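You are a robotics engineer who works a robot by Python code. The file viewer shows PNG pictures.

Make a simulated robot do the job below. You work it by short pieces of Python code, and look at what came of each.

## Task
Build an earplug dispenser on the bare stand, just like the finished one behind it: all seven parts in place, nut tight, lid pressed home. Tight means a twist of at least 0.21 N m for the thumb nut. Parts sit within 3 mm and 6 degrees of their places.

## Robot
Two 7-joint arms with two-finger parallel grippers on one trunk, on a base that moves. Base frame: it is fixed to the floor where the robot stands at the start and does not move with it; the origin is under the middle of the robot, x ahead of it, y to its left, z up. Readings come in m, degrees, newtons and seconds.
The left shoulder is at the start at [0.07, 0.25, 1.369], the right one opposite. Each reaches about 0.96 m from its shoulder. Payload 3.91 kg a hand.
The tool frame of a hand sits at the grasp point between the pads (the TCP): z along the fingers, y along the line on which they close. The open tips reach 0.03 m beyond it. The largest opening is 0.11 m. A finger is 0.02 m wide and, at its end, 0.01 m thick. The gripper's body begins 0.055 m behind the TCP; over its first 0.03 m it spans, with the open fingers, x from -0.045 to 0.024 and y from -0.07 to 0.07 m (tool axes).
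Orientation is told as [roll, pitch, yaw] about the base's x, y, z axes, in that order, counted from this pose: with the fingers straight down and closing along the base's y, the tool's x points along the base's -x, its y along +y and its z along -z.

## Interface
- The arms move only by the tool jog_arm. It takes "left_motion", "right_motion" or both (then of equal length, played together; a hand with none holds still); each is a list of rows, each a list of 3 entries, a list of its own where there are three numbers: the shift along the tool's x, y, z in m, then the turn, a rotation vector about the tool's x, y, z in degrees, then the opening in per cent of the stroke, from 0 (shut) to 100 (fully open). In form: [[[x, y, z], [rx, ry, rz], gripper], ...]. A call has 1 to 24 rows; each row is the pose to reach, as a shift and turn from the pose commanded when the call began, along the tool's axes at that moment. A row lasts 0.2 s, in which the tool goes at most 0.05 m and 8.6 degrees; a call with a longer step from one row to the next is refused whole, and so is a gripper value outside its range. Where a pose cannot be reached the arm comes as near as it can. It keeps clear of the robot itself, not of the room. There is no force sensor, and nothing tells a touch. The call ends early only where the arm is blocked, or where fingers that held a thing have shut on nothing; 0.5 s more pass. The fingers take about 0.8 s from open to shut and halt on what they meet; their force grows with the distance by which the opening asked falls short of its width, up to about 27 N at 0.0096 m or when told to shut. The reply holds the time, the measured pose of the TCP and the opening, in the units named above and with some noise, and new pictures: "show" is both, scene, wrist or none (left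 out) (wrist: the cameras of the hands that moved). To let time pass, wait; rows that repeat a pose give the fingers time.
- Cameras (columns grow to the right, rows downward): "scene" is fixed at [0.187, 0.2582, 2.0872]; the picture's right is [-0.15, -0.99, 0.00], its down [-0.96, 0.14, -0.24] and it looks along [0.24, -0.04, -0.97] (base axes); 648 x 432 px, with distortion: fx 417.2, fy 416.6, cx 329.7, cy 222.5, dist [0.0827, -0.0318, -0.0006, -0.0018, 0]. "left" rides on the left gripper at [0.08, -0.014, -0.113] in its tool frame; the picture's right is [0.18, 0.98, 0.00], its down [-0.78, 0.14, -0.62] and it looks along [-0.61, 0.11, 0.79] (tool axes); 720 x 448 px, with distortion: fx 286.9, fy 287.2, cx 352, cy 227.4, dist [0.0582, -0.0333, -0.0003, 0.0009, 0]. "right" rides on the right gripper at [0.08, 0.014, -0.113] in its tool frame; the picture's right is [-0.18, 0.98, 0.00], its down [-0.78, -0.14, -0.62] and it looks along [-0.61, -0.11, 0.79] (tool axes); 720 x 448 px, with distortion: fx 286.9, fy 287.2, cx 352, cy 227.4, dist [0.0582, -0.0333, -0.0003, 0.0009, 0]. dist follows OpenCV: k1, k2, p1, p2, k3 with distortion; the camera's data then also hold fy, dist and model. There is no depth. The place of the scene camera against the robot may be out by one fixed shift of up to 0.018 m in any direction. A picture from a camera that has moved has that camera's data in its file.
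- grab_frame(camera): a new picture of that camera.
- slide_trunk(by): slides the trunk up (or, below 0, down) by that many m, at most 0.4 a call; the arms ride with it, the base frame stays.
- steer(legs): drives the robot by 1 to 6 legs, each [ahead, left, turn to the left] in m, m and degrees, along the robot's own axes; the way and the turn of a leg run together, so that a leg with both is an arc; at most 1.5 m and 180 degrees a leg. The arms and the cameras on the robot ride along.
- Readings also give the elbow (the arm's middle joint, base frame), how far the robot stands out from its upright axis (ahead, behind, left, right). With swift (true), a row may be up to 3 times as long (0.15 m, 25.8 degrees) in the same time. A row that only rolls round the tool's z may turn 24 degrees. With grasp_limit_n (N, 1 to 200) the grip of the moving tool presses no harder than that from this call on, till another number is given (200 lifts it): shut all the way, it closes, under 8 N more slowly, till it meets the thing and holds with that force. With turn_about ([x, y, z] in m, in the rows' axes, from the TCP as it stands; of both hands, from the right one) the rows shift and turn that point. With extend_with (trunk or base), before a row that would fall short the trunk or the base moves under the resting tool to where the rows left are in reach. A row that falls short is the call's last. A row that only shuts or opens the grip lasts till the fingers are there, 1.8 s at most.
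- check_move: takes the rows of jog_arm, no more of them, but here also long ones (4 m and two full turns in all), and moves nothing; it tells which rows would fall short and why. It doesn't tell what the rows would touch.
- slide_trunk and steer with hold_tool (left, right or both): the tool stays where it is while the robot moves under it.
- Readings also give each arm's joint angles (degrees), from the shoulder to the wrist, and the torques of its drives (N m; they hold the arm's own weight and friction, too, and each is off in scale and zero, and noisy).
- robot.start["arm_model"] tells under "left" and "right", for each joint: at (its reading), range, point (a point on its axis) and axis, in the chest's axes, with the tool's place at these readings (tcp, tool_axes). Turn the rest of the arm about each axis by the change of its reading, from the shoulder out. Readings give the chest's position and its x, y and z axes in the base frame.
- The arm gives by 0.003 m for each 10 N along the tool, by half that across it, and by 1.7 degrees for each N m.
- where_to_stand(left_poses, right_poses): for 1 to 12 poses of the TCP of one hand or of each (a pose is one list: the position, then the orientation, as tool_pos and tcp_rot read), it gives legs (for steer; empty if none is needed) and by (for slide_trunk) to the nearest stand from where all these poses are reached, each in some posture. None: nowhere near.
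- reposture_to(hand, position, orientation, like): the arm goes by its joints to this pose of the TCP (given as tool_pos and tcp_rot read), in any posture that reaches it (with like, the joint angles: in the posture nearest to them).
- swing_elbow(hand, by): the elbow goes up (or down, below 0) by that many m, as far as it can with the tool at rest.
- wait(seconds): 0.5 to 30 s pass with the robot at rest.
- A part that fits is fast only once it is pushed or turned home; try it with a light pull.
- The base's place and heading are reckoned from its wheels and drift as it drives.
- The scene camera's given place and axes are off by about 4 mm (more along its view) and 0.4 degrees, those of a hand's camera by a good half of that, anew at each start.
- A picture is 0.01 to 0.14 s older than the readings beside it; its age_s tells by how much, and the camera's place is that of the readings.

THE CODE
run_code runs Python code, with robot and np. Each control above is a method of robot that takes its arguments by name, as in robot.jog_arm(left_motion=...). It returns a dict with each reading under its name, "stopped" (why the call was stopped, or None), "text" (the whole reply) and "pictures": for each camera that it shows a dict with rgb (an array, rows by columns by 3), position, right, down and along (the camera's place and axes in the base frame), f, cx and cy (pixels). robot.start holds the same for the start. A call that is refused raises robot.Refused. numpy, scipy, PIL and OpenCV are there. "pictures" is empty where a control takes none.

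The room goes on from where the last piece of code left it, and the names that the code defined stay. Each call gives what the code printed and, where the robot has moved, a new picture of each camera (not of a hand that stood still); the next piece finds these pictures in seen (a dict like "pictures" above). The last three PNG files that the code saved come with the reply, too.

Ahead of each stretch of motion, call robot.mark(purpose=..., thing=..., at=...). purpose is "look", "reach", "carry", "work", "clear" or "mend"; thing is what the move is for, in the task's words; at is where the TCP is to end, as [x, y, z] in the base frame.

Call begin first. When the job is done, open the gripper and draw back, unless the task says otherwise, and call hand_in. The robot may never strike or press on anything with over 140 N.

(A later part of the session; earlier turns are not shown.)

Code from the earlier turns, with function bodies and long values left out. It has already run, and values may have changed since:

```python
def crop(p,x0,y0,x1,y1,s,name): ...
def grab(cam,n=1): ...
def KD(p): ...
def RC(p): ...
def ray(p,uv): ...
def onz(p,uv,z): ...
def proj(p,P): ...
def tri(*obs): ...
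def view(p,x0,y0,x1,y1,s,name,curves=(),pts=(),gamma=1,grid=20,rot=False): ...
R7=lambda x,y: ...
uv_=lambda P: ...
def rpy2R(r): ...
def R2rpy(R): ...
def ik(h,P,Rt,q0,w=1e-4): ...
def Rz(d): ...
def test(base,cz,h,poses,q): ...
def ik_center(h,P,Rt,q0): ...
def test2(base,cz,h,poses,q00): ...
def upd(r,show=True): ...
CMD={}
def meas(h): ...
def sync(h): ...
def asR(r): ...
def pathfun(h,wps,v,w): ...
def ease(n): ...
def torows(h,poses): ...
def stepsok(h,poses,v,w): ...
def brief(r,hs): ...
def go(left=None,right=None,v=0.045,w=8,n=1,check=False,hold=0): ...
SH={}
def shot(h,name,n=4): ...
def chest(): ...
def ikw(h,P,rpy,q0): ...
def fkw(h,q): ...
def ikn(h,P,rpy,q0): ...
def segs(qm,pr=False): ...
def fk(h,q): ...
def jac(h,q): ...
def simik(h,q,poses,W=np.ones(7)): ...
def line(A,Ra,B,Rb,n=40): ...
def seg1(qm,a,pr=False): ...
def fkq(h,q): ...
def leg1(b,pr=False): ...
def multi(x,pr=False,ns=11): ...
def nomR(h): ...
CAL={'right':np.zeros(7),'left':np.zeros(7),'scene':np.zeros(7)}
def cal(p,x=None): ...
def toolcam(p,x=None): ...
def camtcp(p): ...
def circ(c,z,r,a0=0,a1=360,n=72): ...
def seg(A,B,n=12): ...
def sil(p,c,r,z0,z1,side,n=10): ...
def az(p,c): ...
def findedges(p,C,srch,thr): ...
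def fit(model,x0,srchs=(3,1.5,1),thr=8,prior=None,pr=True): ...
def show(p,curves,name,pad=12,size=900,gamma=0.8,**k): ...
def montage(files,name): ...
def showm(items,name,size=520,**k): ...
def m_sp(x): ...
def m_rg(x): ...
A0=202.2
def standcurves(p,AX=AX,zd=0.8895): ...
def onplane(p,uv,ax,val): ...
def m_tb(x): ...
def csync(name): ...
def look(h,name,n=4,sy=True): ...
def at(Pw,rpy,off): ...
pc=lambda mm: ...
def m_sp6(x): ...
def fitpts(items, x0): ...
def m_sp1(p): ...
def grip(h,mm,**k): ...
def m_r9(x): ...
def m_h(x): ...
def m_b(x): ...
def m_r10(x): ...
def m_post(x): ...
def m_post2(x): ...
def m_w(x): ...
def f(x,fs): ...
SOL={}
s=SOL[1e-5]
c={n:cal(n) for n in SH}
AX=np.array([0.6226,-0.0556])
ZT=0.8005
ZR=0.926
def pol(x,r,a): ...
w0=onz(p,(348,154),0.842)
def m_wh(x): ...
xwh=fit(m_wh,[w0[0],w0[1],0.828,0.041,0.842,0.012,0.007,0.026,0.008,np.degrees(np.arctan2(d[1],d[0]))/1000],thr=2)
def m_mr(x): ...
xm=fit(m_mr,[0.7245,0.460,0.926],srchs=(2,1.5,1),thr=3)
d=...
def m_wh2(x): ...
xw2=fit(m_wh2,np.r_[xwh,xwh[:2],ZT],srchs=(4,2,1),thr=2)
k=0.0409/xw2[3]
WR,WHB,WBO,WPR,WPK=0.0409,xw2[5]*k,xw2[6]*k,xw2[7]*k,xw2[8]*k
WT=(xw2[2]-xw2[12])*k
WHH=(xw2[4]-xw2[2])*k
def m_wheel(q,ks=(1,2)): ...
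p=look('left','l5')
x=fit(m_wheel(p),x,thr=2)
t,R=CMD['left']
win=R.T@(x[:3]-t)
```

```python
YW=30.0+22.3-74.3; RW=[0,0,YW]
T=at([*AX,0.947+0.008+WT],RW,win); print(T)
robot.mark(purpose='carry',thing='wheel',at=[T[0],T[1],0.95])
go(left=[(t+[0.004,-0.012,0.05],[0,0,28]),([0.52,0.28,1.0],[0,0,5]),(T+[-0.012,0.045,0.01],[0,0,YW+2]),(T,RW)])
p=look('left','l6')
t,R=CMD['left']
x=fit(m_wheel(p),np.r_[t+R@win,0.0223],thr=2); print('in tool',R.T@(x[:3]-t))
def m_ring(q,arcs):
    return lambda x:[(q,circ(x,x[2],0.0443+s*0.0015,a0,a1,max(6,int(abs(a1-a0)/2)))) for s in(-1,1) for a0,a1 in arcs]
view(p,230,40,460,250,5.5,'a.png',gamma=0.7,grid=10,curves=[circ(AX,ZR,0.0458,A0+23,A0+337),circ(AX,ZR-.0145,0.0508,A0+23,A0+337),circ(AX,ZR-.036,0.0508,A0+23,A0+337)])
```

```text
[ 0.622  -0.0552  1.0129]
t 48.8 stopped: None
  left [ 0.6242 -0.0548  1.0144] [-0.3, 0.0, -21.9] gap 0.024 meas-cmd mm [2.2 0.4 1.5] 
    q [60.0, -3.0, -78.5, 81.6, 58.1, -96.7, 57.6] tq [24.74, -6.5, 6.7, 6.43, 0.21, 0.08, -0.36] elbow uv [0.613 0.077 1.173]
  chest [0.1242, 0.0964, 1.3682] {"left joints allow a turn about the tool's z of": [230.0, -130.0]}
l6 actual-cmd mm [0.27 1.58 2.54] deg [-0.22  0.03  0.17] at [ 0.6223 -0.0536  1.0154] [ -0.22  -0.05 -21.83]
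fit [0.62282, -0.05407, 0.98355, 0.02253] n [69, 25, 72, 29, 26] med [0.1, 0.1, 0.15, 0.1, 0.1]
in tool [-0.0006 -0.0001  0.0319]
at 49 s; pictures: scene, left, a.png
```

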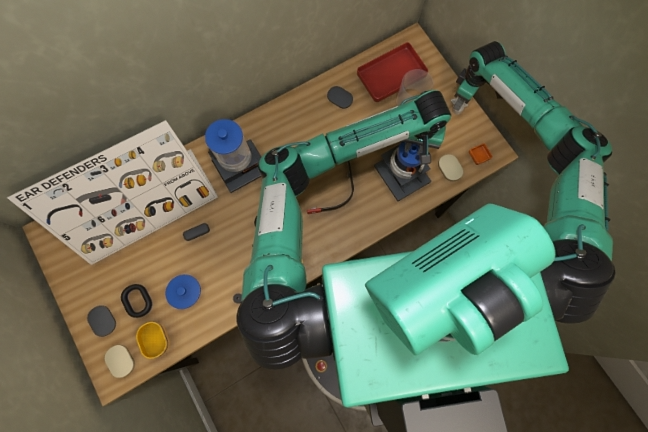

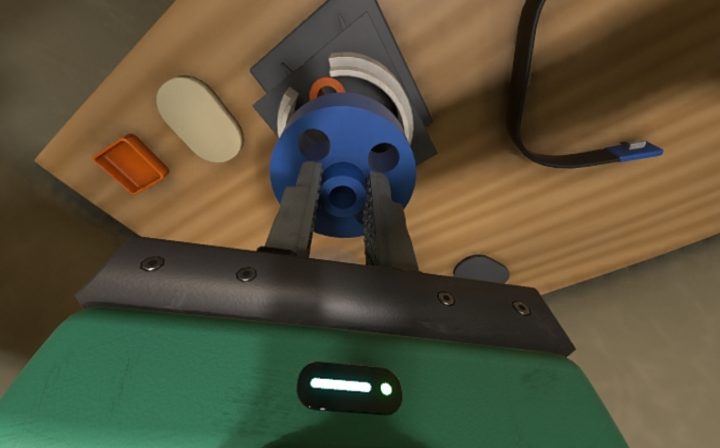

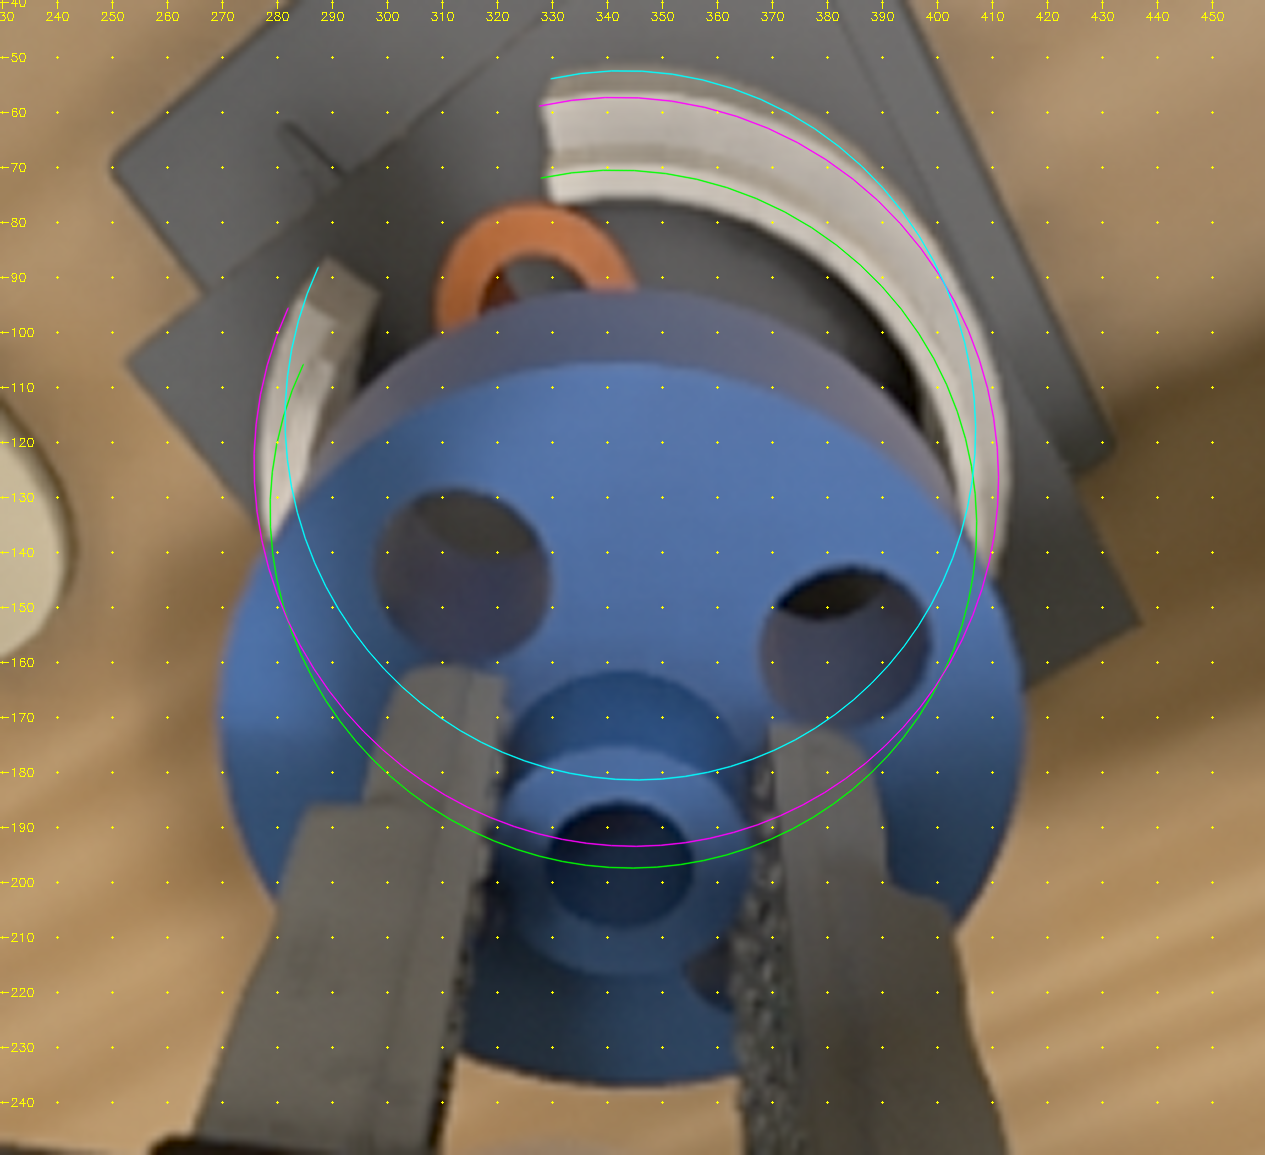

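```python
A0=202.3
# learn ledge size from the right-hand pictures
def m_led(x):
    o=[]
    for i,(n,arcs) in enumerate((('r9',[(A0+27,A0+75),(A0-85,A0-27)]),('r13',[(A0+27,A0+80),(A0-90,A0-27)]))):
        cx=x[2+3*i:5+3*i]; o+=m_ring(c[n],arcs+[(A0+160,A0+200)])(cx)+[(c[n],circ(cx,cx[2]-x[1],x[0],a0,a1,25)) for a0,a1 in arcs]
    cx=x[8:11]; o+=m_ring(c['r3'],[(-128,172)])(cx)+[(c['r3'],circ(cx,cx[2]-x[1],x[0],-100,20,40))]
    cx=x[11:14]; o+=m_ring(c['r2'],[(-128,172)])(cx)+[(c['r2'],circ(cx,cx[2]-x[1],x[0],-130,-60,30))]
    return o
xl=fit(m_led,np.r_[0.051,0.0145,[*AX,ZR]*4],srchs=(1.5,1,0.8)); LR,LD=xl[:2]
def m_st(q,arcs,larcs=None):
    return lambda x:m_ring(q,arcs)(x)+[(q,circ(x,x[2]-LD,LR,a0,a1,max(6,int(abs(a1-a0)/2)))) for a0,a1 in (arcs if larcs is None else larcs)]
ms=m_st(p,[(75,175),(229,253)])
xs6=fit(ms,[AX[0]+.0003,AX[1]+.001,ZR],srchs=(1.5,1,0.8),thr=4); showm(ms(xs6),'a.png',size=1000)
print('wheel - axis mm',(x[:2]-xs6[:2])*1000,'bottom over ring',x[2]-WT-xs6[2])
for uv in[(252,105.5),(437.5,153)]: print(uv_(onz(p,uv,xs6[2]-.036)-xs6))
```

```text
fit [0.05108, 0.01391, 0.62273, -0.05554, 0.92353, 0.62298, -0.05625, 0.92519, 0.62181, -0.053, 0.92468, 0.62246, -0.05446, 0.92456] n [24, 29, 19, 17, 29, 11, 25, 25, 26, 31, 20, 24, 31, 16, 25, 25, 138, 102, 37, 150, 148, 24] med [0.1, 0.1, 0.15, 0.11, 0.11, 0.15, 0.1, 0.1, 0.1, 0.1, 0.3, 0.1, 0.2, 0.19, 0.1, 0.1, 0.1, 0.17, 0.22, 0.1, 0.11, 0.13]
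fit [0.6226, -0.05453, 0.92473] n [44, 8, 47, 11, 50, 12] med [0.2, 0.14, 0.2, 0.66, 0.1, 0.06]
wheel - axis mm [0.2186 0.4569] bottom over ring 0.03296139288065325
[-0.0531 -0.0526 -0.036 ]
[ 0.0646  0.0527 -0.036 ]
at 49 s; pictures: a.png
```

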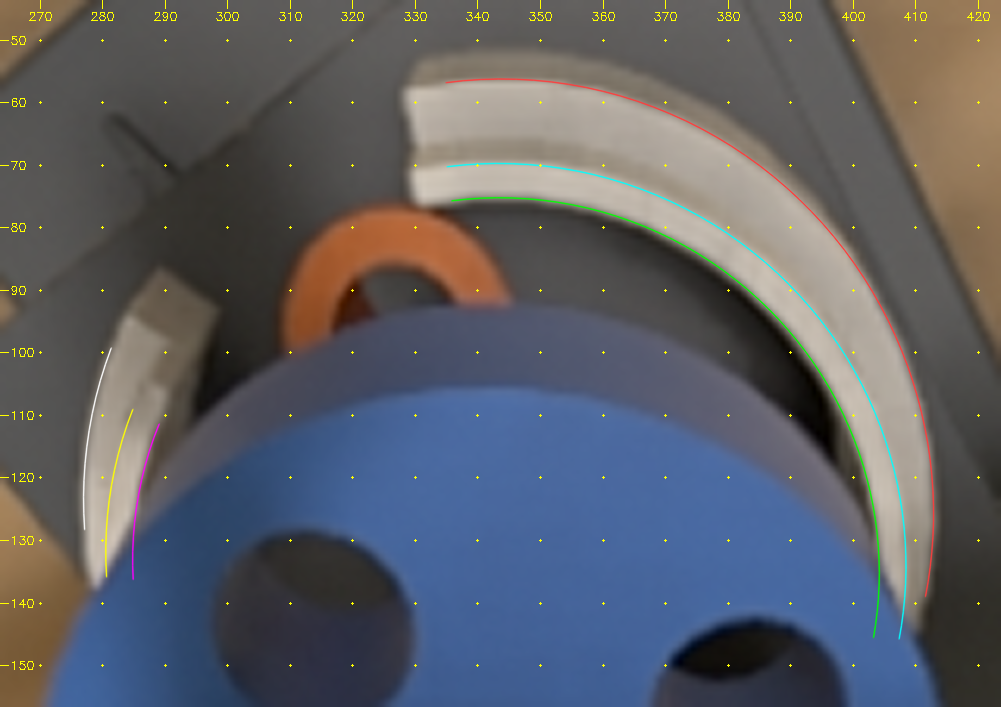

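```python
RW=[0,0,-22.0]
go(left=[(at([xs6[0],xs6[1],xs6[2]+0.012+WT],RW,win),RW)],v=0.008)
def chk(name,sy=True):
    global p,x,xs6
    p=look('left',name,sy=sy); t,R=camtcp(name)
    x=fit(m_wheel(p),np.r_[t+R@win,0.0223],thr=2,pr=False)
    ms=m_st(p,[(70,175),(229,262)]); xs6=fit(ms,[*AX,ZR-.001],srchs=(2.5,1.5,1,0.8),thr=4); showm(ms(xs6)+m_wheel(p)(x),'a.png',size=900)
    print('in tool',R.T@(x[:3]-t),'pocket',x[3]*1000,'wheel - axis mm',(x[:2]-xs6[:2])*1000,'bottom over ring',x[2]-WT-xs6[2])
chk('l7')
```

```text
t 50.0 stopped: None
  left [ 0.6229 -0.055   0.9926] [0.3, 0.3, -21.9] gap 0.024 meas-cmd mm [ 0.9 -0.9 -2. ] 
    q [58.7, -3.5, -79.7, 79.4, 56.8, -95.1, 56.7] tq [26.32, -7.71, 6.64, 6.14, 0.09, 0.15, -0.45] elbow uv [0.607 0.082 1.163]
  chest [0.1242, 0.0965, 1.3682] {"left joints allow a turn about the tool's z of": [230.0, -130.0]}
l7 actual-cmd mm [ 1.45 -1.07 -1.06] deg [0.29 0.2  0.19] at [ 0.6234 -0.0552  0.9935] [  0.19   0.29 -21.81]
fit [0.62298, -0.05493, 0.92549] n [45, 9, 44, 10, 49, 16] med [0.11, 0.29, 0.19, 0.72, 0.11, 0.12]
in tool [-0.0007 -0.0001  0.0318] pocket 22.28425019132889 wheel - axis mm [ 0.95   -0.4996] bottom over ring 0.010381928339450841
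at 50 s; pictures: scene, left, a.png
```

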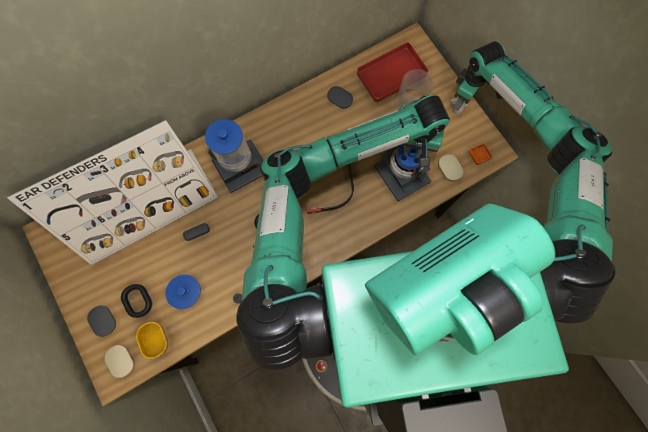

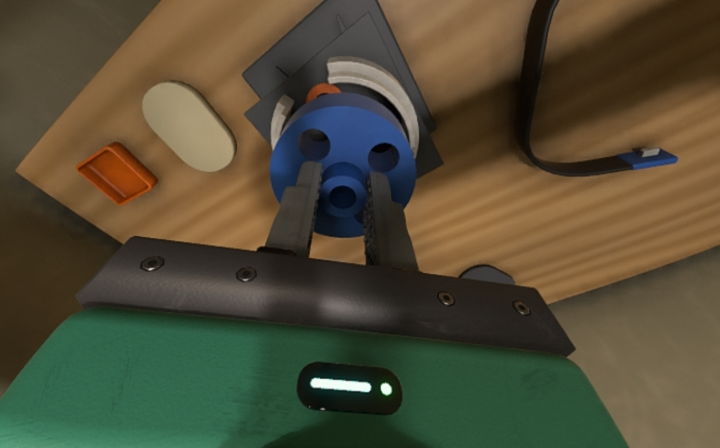

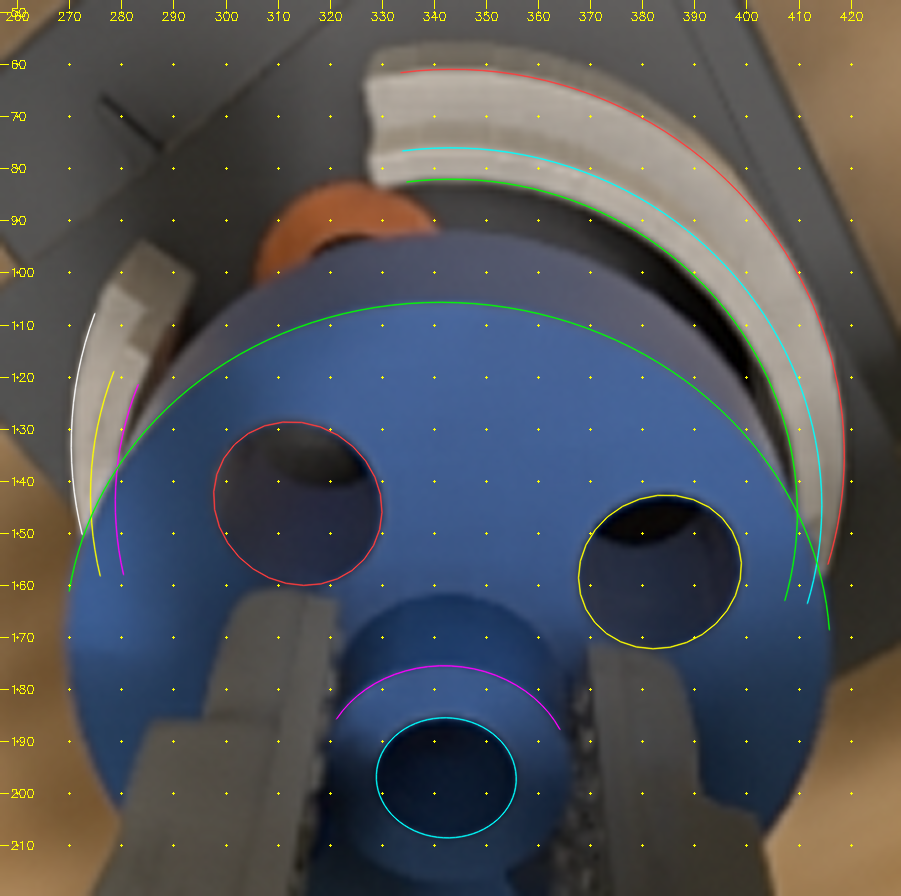

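```python
t,R=CMD['left']; dd=np.array([-0.00085,0.0004,0])
go(left=[(t+dd+[0,0,-0.0005],R),(t+dd+[0,0,-0.008],R)],v=0.002)
chk('l8',False)
```

```text
t 51.4 stopped: None
  left [ 0.6248 -0.0555  0.9839] [0.3, 0.3, -21.9] gap 0.024 meas-cmd mm [ 2.2 -0.7 -1.6] 
    q [58.1, -3.5, -80.1, 78.9, 56.3, -94.4, 56.4] tq [26.01, -6.83, 5.12, 6.38, 0.15, 0.08, -0.27] elbow uv [0.603 0.077 1.161]
  chest [0.1242, 0.0964, 1.3682] {"left joints allow a turn about the tool's z of": [230.0, -130.0]}
l8 actual-cmd mm [-0.11  0.4   0.11] deg [-0.01 -0.08 -0.05] at [ 0.6225 -0.0544  0.9857] [  0.21   0.21 -21.86]
fit [0.6226, -0.05422, 0.92617] n [45, 8, 46, 12, 51, 16] med [0.1, 0.24, 0.3, 0.71, 0.12, 0.09]
in tool [-0.0007 -0.0001  0.0319] pocket 22.24959824988274 wheel - axis mm [ 0.422  -0.4314] bottom over ring 0.0017277899885032033
at 51 s; pictures: scene, left, a.png
```

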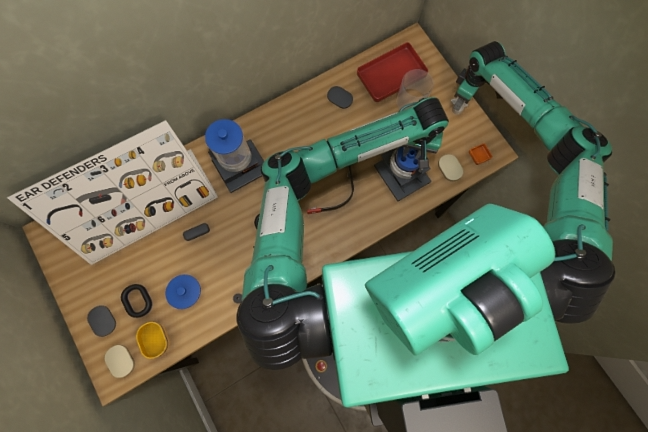

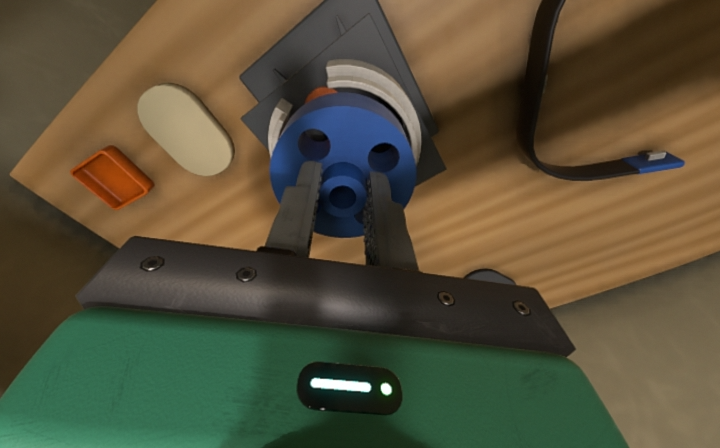

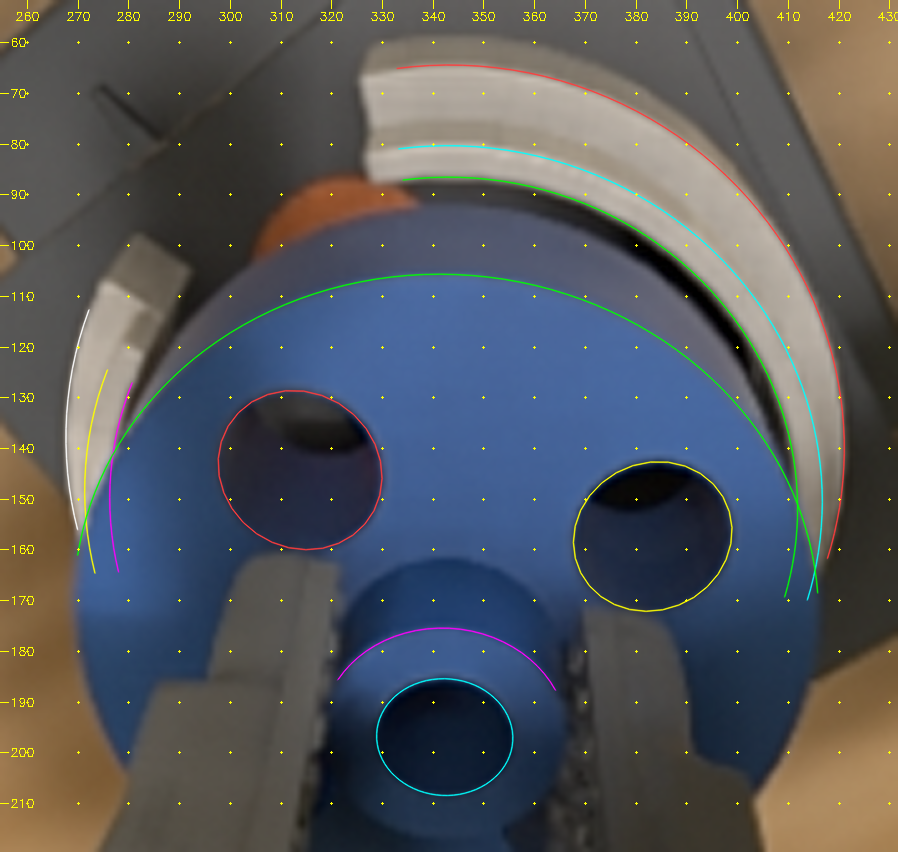

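```python
t,R=CMD['left']; dd=np.array([-0.0004,0.0004,0])
go(left=[(t+dd+[0,0,-0.006],R),(t+dd+[0,0,-0.0358],R)],v=0.006)
chk('l9',False)
```

```text
t 53.3 stopped: None
  left [ 0.6235 -0.0558  0.9482] [0.4, 0.2, -21.9] gap 0.024 meas-cmd mm [ 1.3 -1.4 -1.5] 
    q [55.7, -3.8, -81.7, 76.0, 54.0, -91.1, 55.1] tq [23.84, -9.6, 5.65, 6.51, 0.64, 0.55, -0.4] elbow uv [0.594 0.081 1.146]
  chest [0.1245, 0.0968, 1.3682] {"left joints allow a turn about the tool's z of": [230.0, -130.0]}
l9 actual-cmd mm [-0.52 -0.43  0.77] deg [ 0.13 -0.22  0.  ] at [ 0.6217 -0.0548  0.9505] [  0.4    0.14 -21.81]
fit [0.62254, -0.0546, 0.92684] n [52, 16, 50, 16, 51, 16] med [0.11, 0.11, 0.2, 0.2, 0.2, 0.15]
in tool [-0.0008 -0.0001  0.0323] pocket 22.26783902629149 wheel - axis mm [-0.1235 -0.4532] bottom over ring -0.034450374051242294
at 53 s; pictures: scene, left, a.png
```

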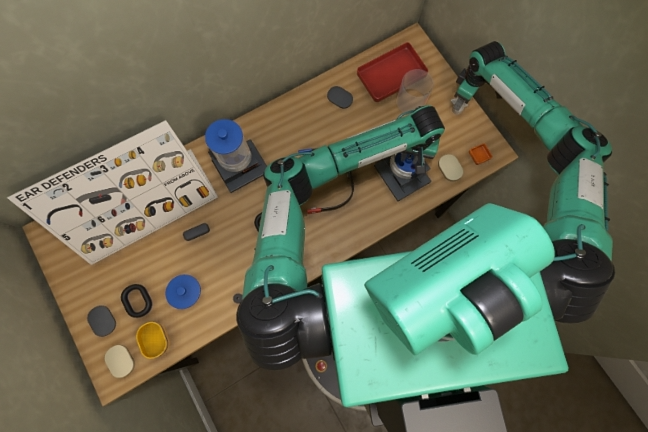

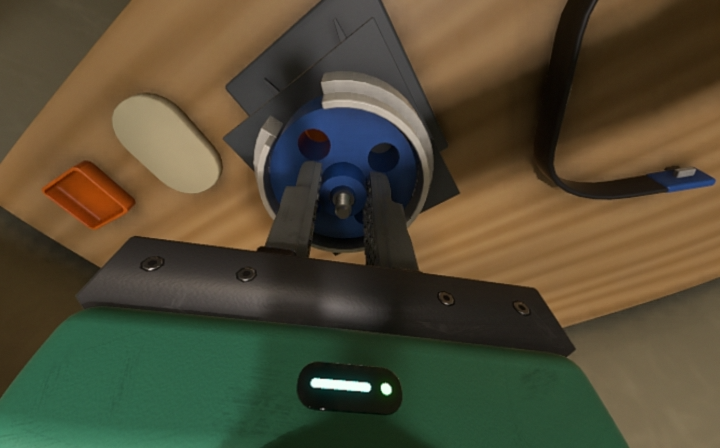

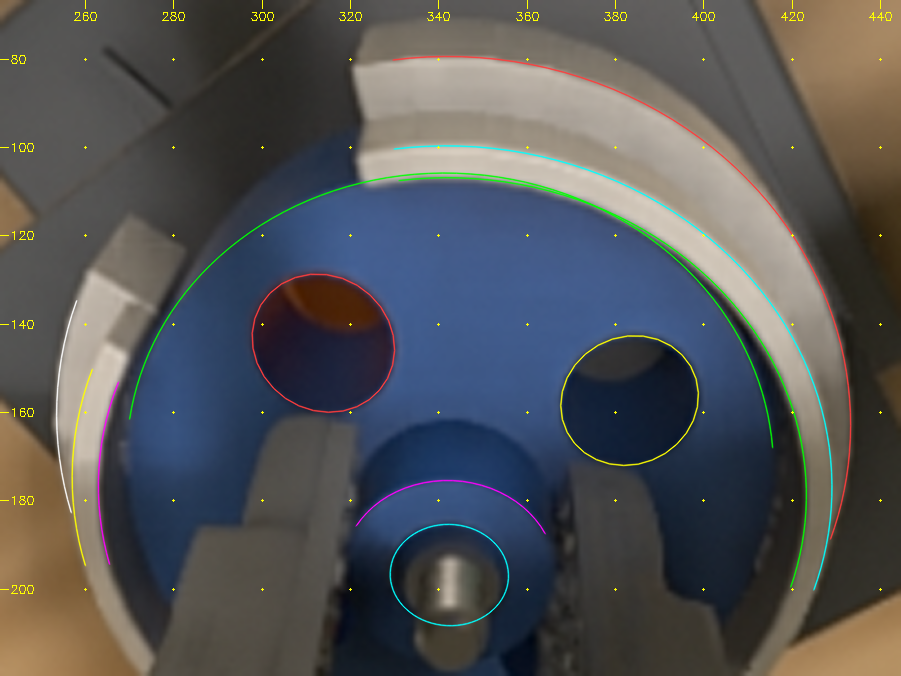

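```python
t,R=CMD['left']
robot.mark(purpose='clear',thing='wheel',at=(t+[0,0,0.05]).tolist())
grip('left',36)
chk('l10',False)
p=c['r14']
def m_wip(q): return lambda x:[(q,circ(x,x[2],r)) for r in(.01705,.00425)]
x14=fit(m_wip(p),[0.818,-0.284,0.819]); 
x14b=fit(lambda x:m_wip(p)([x[0],x[1],0.819]),[0.818,-0.284])
view(p,270,100,400,205,9,'b.png',grid=10,curves=[C for _,C in m_wip(p)(x14)])
print(onz(c['l3'],(433,-8),0.82))
```

```text
t 54.4 stopped: None
  left [ 0.623  -0.0553  0.9479] [0.4, 0.2, -21.9] gap 0.0362 meas-cmd mm [ 0.8 -0.9 -1.8] 
    q [55.7, -3.7, -81.7, 76.1, 54.1, -91.2, 55.1] tq [25.24, -7.47, 6.17, 6.38, 0.17, 0.17, -0.48] elbow uv [0.593 0.083 1.146]
  chest [0.1241, 0.0963, 1.3682] {"left joints allow a turn about the tool's z of": [230.0, -130.0]}
l10 actual-cmd mm [-1.   -0.08  0.48] deg [ 0.21 -0.17  0.01] at [ 0.6212 -0.0545  0.9502] [  0.45   0.2  -21.8 ]
fit [0.62256, -0.05463, 0.92697] n [52, 16, 50, 13, 50, 16] med [0.1, 0.19, 0.2, 0.09, 0.2, 0.21]
in tool [-0.0014 -0.0002  0.0319] pocket 22.475499601463536 wheel - axis mm [-0.1284 -0.2495] bottom over ring -0.034528461530438426
fit [0.81843, -0.28345, 0.81977] n [70, 72] med [0.12, 0.22]
fit [0.8187, -0.28327] n [70, 71] med [0.1, 0.22]
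[0.3145 0.5161 0.82  ]
at 54 s; pictures: scene, left, a.png, b.png
```

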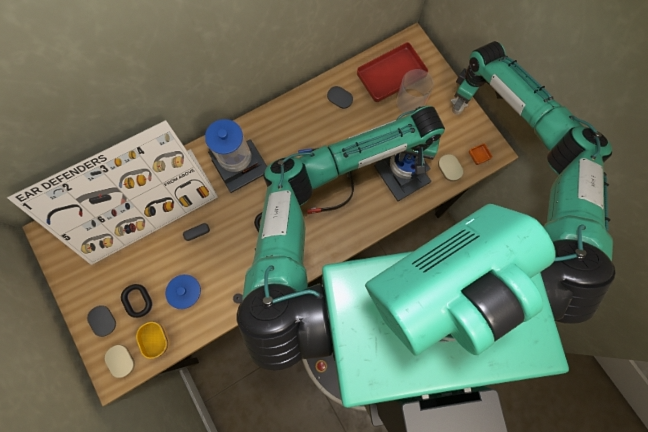

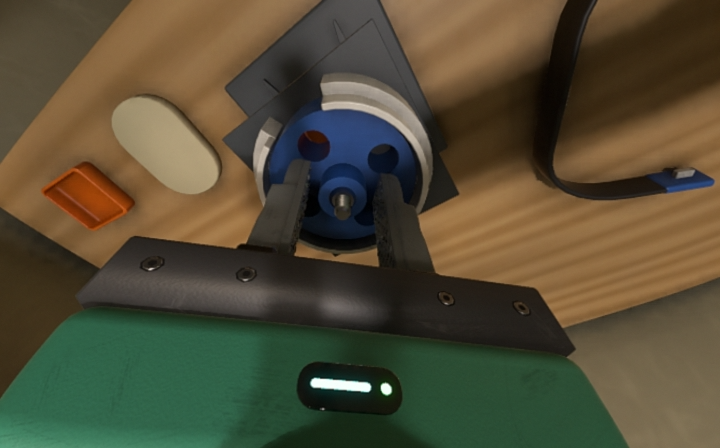

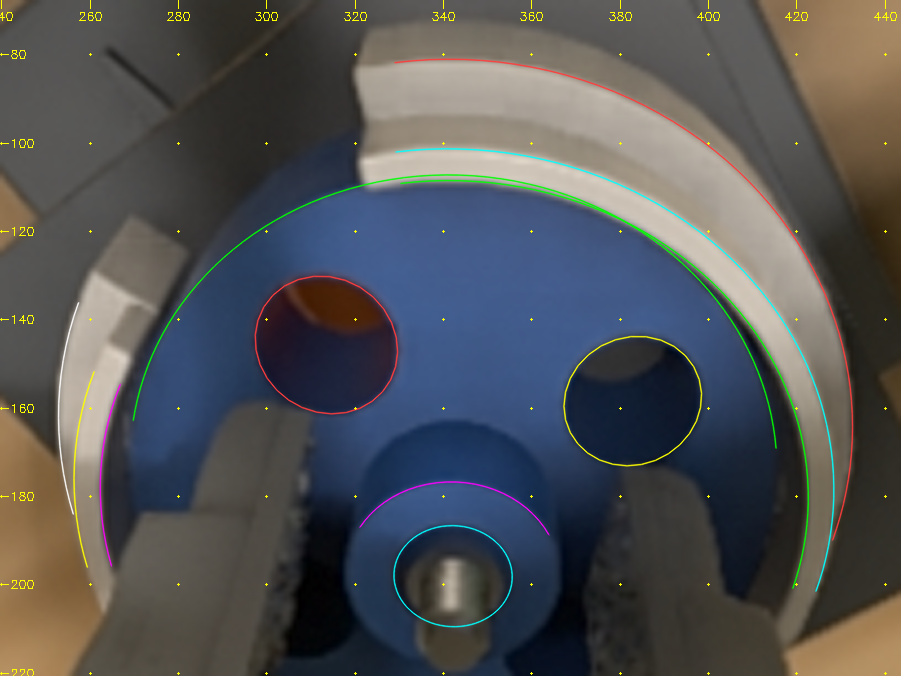

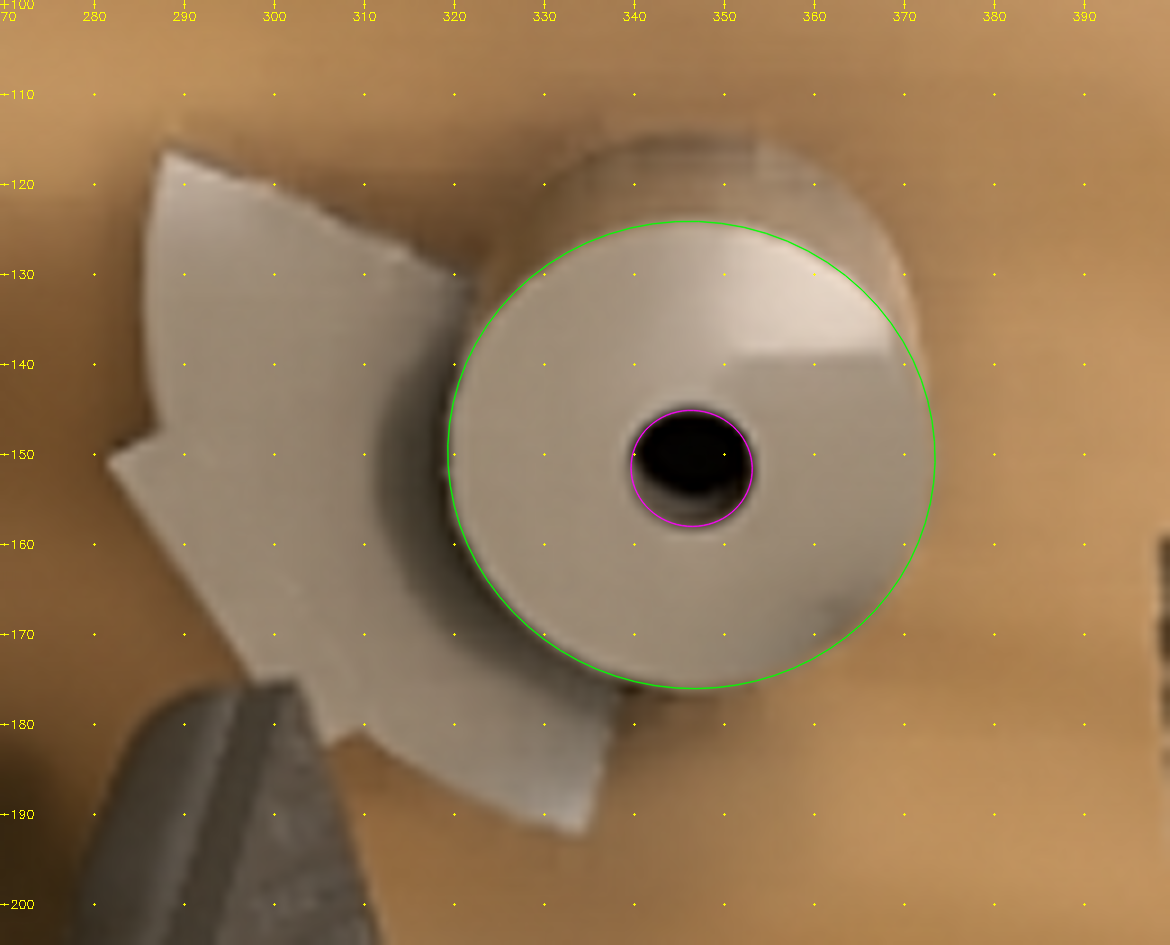

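```python
for uv in[(287.5,116),(287.3,147.3),(281.3,151),(305.3,182.5),(309.8,180.5),(334.5,192.3)]:
    d=onz(p,uv,0.803)-x14; print(np.linalg.norm(d[:2]).round(4),np.degrees(np.arctan2(d[1],d[0])).round(1))
t,R=CMD['left']
go(left=[(t+[0,0,0.045],R)],v=0.03)
NUT=np.array([0.305,0.511,0.82])
GW=np.array([x14[0],x14[1],x14[2]+0.0175])
robot.mark(purpose='reach',thing='wiper',at=GW.tolist())
go(left=[([0.56,0.12,1.0],[0,0,-8]),([0.37,0.45,0.93],[0,0,30],pc(60)),([NUT[0],NUT[1],0.885],[0,0,35],pc(60))],right=[(GW+[0,0,0.016],[0,0,45],pc(48))])
look('left','l11'); p=look('right','r15')
x15=fit(m_wip(p),x14)
view(c['l11'],280,90,420,210,8,'a.png',gamma=0.6,grid=10)
```

```text
0.041 -78.4
0.0409 -48.9
0.0457 -46.1
0.0442 -9.7
0.0406 -7.8
0.0409 21.4
t 55.3 stopped: None
  left [ 0.6233 -0.0549  0.9935] [0.2, 0.2, -21.9] gap 0.0362 meas-cmd mm [ 1.1 -0.5 -1.2] 
    q [58.7, -3.4, -79.8, 79.9, 56.8, -95.3, 57.1] tq [24.81, -7.56, 6.14, 5.65, 0.26, 0.05, -0.43] elbow uv [0.605 0.078 1.166]
  chest [0.1241, 0.0965, 1.3683] {"left joints allow a turn about the tool's z of": [230.0, -130.0]}
t 59.6 stopped: None
  left [0.3088 0.5119 0.8816] [-0.1, 0.2, 34.6] gap 0.0609 meas-cmd mm [ 3.8  0.9 -3.4] 
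    q [12.9, 88.2, -80.8, 130.6, 30.9, -46.8, 102.1] tq [2.31, 15.55, 0.87, 6.22, 0.06, 0.01, -0.16] elbow uv [0.468 0.618 1.336]
  right [ 0.8162 -0.2854  0.8531] [0.2, 0.2, 44.7] gap 0.0487 meas-cmd mm [-2.2 -2.  -0.2] 
    q [54.0, 32.9, -68.1, 48.7, 66.8, -71.3, -30.9] tq [25.54, 7.22, 7.15, 3.72, 0.03, -0.13, -0.06] elbow uv [ 0.301 -0.509  1.172]
  chest [0.1228, 0.0998, 1.368] {"left joints allow a turn about the tool's z of": [270.0, -70.0], "right joints allow a turn about the tool's z of": [210.0, -140.0]}
l11 actual-cmd mm [ 4.06  2.58 -2.63] deg [-0.27  0.06 -0.32] at [0.3091 0.5136 0.8824] [-0.18  0.21 34.68]
r15 actual-cmd mm [-3.44 -3.01  0.35] deg [ 0.08  0.13 -0.38] at [ 0.815  -0.2865  0.8536] [ 0.14  0.04 44.62]
fit [0.81735, -0.284, 0.81964] n [65, 72] med [0.1, 0.29]
at 60 s; pictures: scene, right, left, a.png
```

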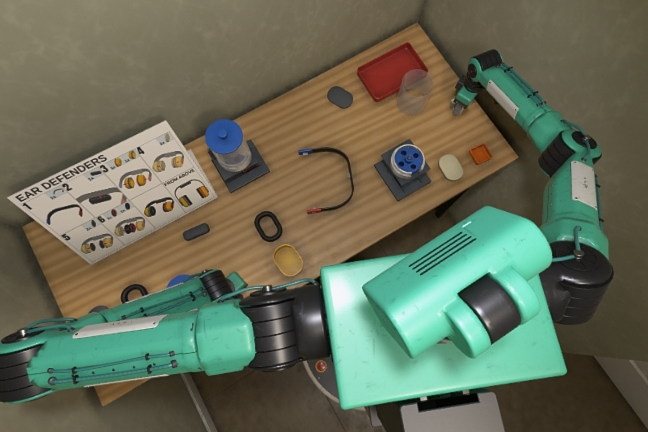

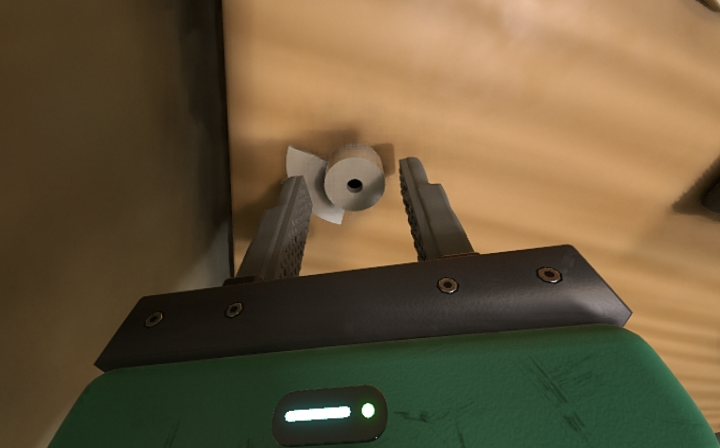

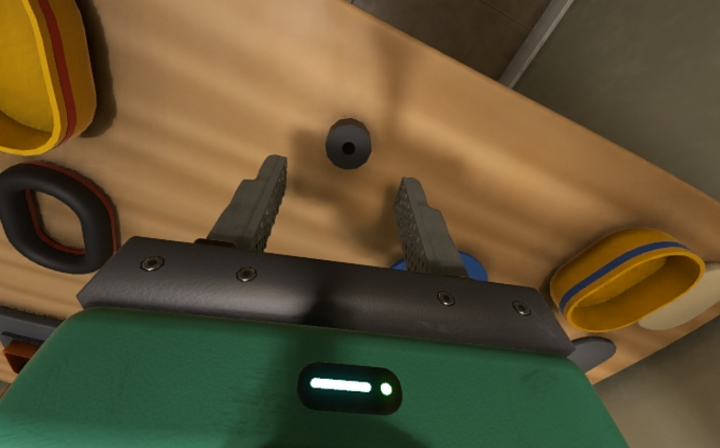

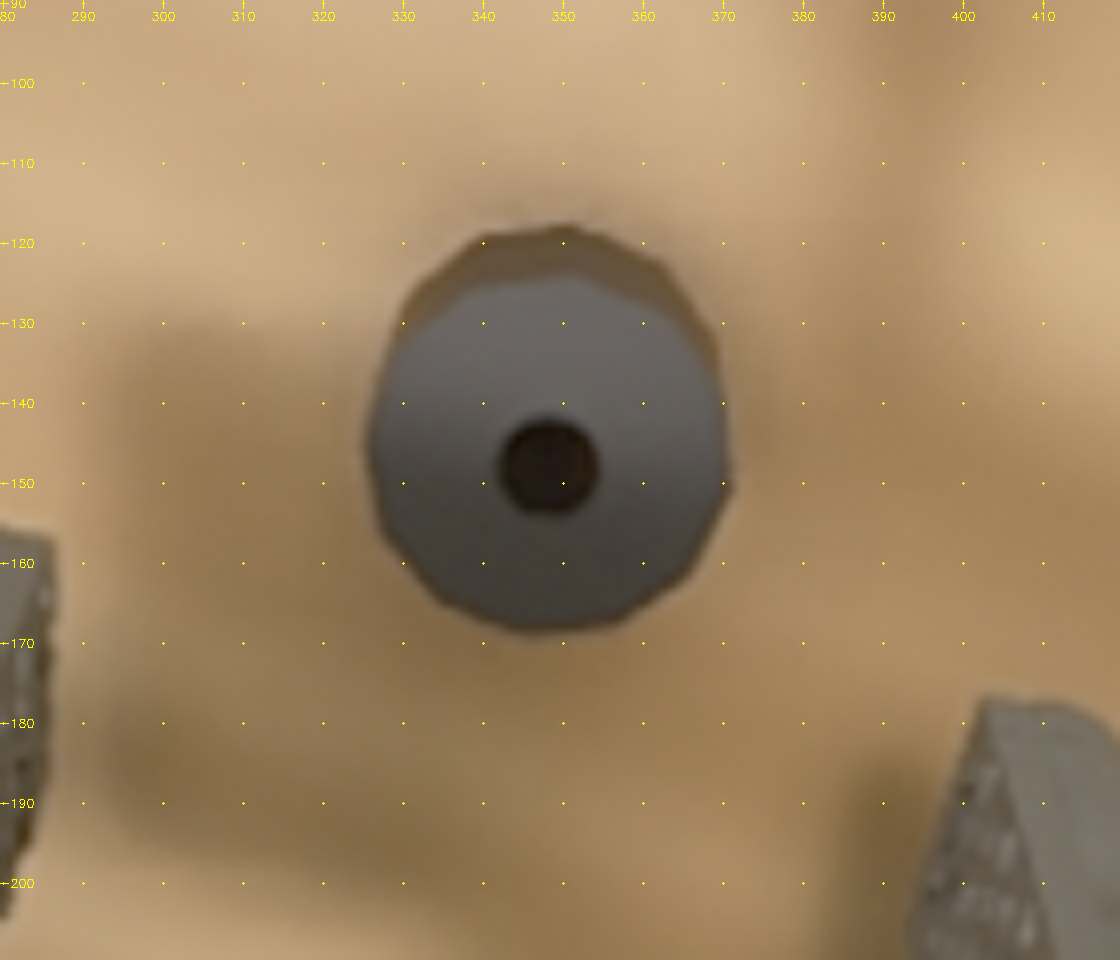

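```python
go(right=[([x15[0],x15[1],x15[2]+0.0175],[0,0,45])],v=0.01)
grip('right',0,grasp_limit_n=20)
p=look('right','r16'); t,R=CMD['right']
x16=fit(m_wip(p),x15); pin=R.T@(x16-t); print('in tool',pin)
def m_wing(q,cx):
    return lambda x:[(q,seg([*pol(cx,0.023,x[0]*1000-50),cx[2]-0.0168],[*pol(cx,0.039,x[0]*1000-50),cx[2]-0.0168],20))]
print(fit(m_wing(c['r14'],x14),[-0.0283]),fit(m_wing(p,x16),[-0.0283]))
view(p,260,130,430,260,7,'a.png',grid=10,curves=[C for _,C in m_wip(p)(x16)+m_wing(p,x16)([-0.0283])])
```

```text
t 60.5 stopped: None
  right [ 0.8202 -0.2841  0.8369] [-0.3, -0.2, 45.2] gap 0.0487 meas-cmd mm [ 2.8 -0.1 -0.2] 
    q [53.6, 30.8, -68.0, 45.1, 66.4, -69.4, -32.7] tq [25.41, 5.65, 6.43, 3.38, -0.05, 0.03, 0.0] elbow uv [ 0.311 -0.498  1.166]
  chest [0.1228, 0.0998, 1.368] {"right joints allow a turn about the tool's z of": [210.0, -140.0]}
t 61.4 stopped: None
  right [ 0.8203 -0.2837  0.8365] [-0.1, 0.0, 45.3] gap 0.0332 meas-cmd mm [ 2.9  0.3 -0.6] 
    q [53.6, 30.7, -68.1, 44.9, 66.3, -69.5, -32.8] tq [26.15, 6.2, 6.66, 3.32, -0.06, -0.08, -0.02] elbow uv [ 0.311 -0.496  1.167]
  chest [0.1228, 0.0998, 1.368] {"right joints allow a turn about the tool's z of": [210.0, -140.0]}
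r16 actual-cmd mm [ 3.27  0.78 -0.17] deg [-0.06 -0.1   0.14] at [ 0.8206 -0.2832  0.837 ] [-0.11 -0.03 45.14]
fit [0.81935, -0.28476, 0.81921] n [59, 72] med [0.11, 0.4]
in tool [ 0.002  -0.0002  0.0178]
fit [-0.029] n [20] med [0.25]
fit [-0.02886] n [20] med [0.15]
[-0.029] [-0.0289]
at 61 s; pictures: scene, right, a.png
```

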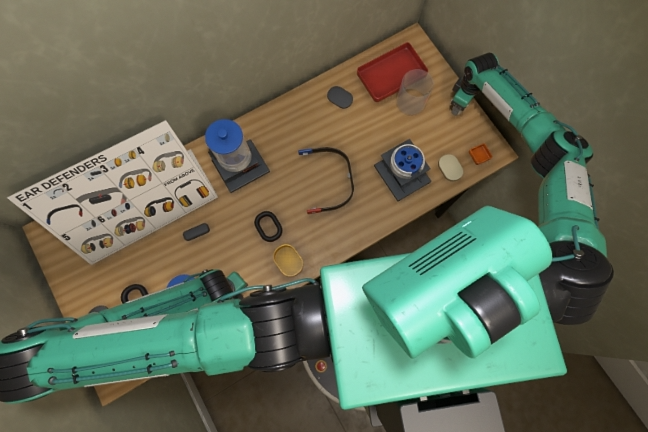

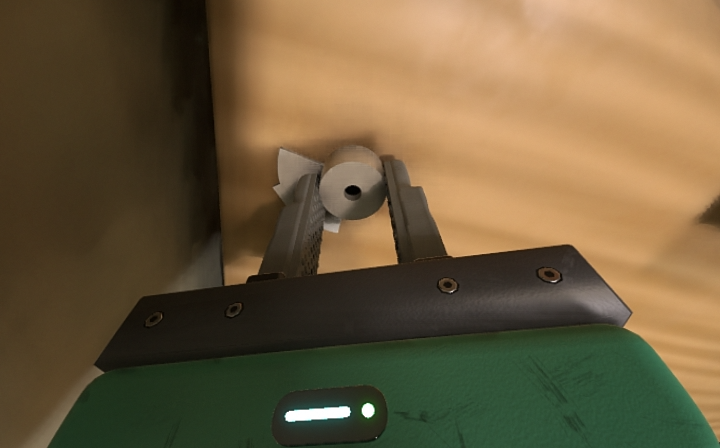

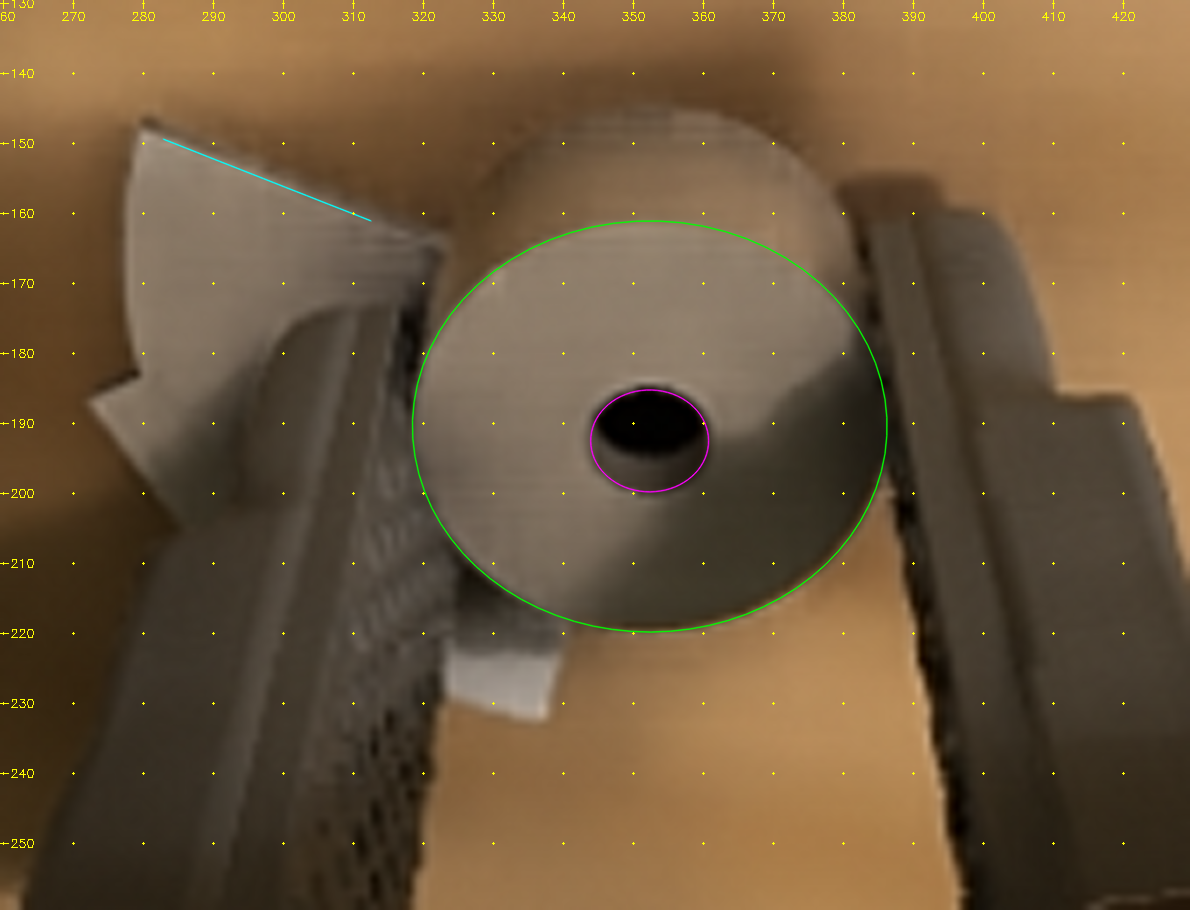

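```python
RP_=[0,0,-84.3]; PH=0.019
T=at([*AX,0.947+0.006+PH],RP_,pin); print(T)
robot.mark(purpose='carry',thing='wiper',at=[T[0],T[1],0.955])
go(right=[(t+[-0.012,0.012,0.045],[0,0,41]),([0.715,-0.17,0.98],[0,0,-20]),(T+[0.012,-0.015,0.005],[0,0,-76]),(T,RP_)])
def chk2(name,sy=True):
    global p,x,xs6
    p=look('right',name,sy=sy); t,R=camtcp(name)
    x=fit(m_wip(p),t+R@pin,pr=False); wa=fit(m_wing(p,x),[-0.1583],pr=False)
    ms=m_st(p,[(-10,135)]); xs6=fit(ms,[*AX,ZR],srchs=(2.5,1.5,1,0.8),thr=4); showm(ms(xs6)+m_wip(p)(x)+m_wing(p,x)(wa),'a.png',size=1100,pad=25)
    print('in tool',R.T@(x[:3]-t),'wing',wa*1000+0.6,'wiper - axis mm',(x[:2]-xs6[:2])*1000,'bottom over ring',x[2]-PH-xs6[2])
chk2('r17')
```

```text
[ 0.623  -0.0576  0.9898]
t 66.1 stopped: None
  right [ 0.6217 -0.0556  0.9866] [-0.2, -0.3, -83.9] gap 0.0332 meas-cmd mm [-1.3  2.  -3.2] 
    q [39.1, 33.2, -55.4, 108.9, 51.1, -102.8, 142.0] tq [19.28, 4.32, 7.96, 6.04, 0.08, -0.09, -0.06] elbow uv [ 0.247 -0.488  1.109]
  chest [0.1211, 0.0991, 1.368] {"right joints allow a turn about the tool's z of": [40.0, -330.0]}
r17 actual-cmd mm [-2.55  0.65 -3.67] deg [-0.32  0.24  0.36] at [ 0.6204 -0.0569  0.9861] [ -0.27  -0.29 -83.93]
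fit [0.62297, -0.05574, 0.92481] n [72, 72, 68] med [0.15, 0.2, 0.1]
in tool [ 0.0019 -0.0002  0.0178] wing [-156.8991] wiper - axis mm [-3.0036  0.6418] bottom over ring 0.024428309917526536
at 66 s; pictures: scene, right, a.png
```

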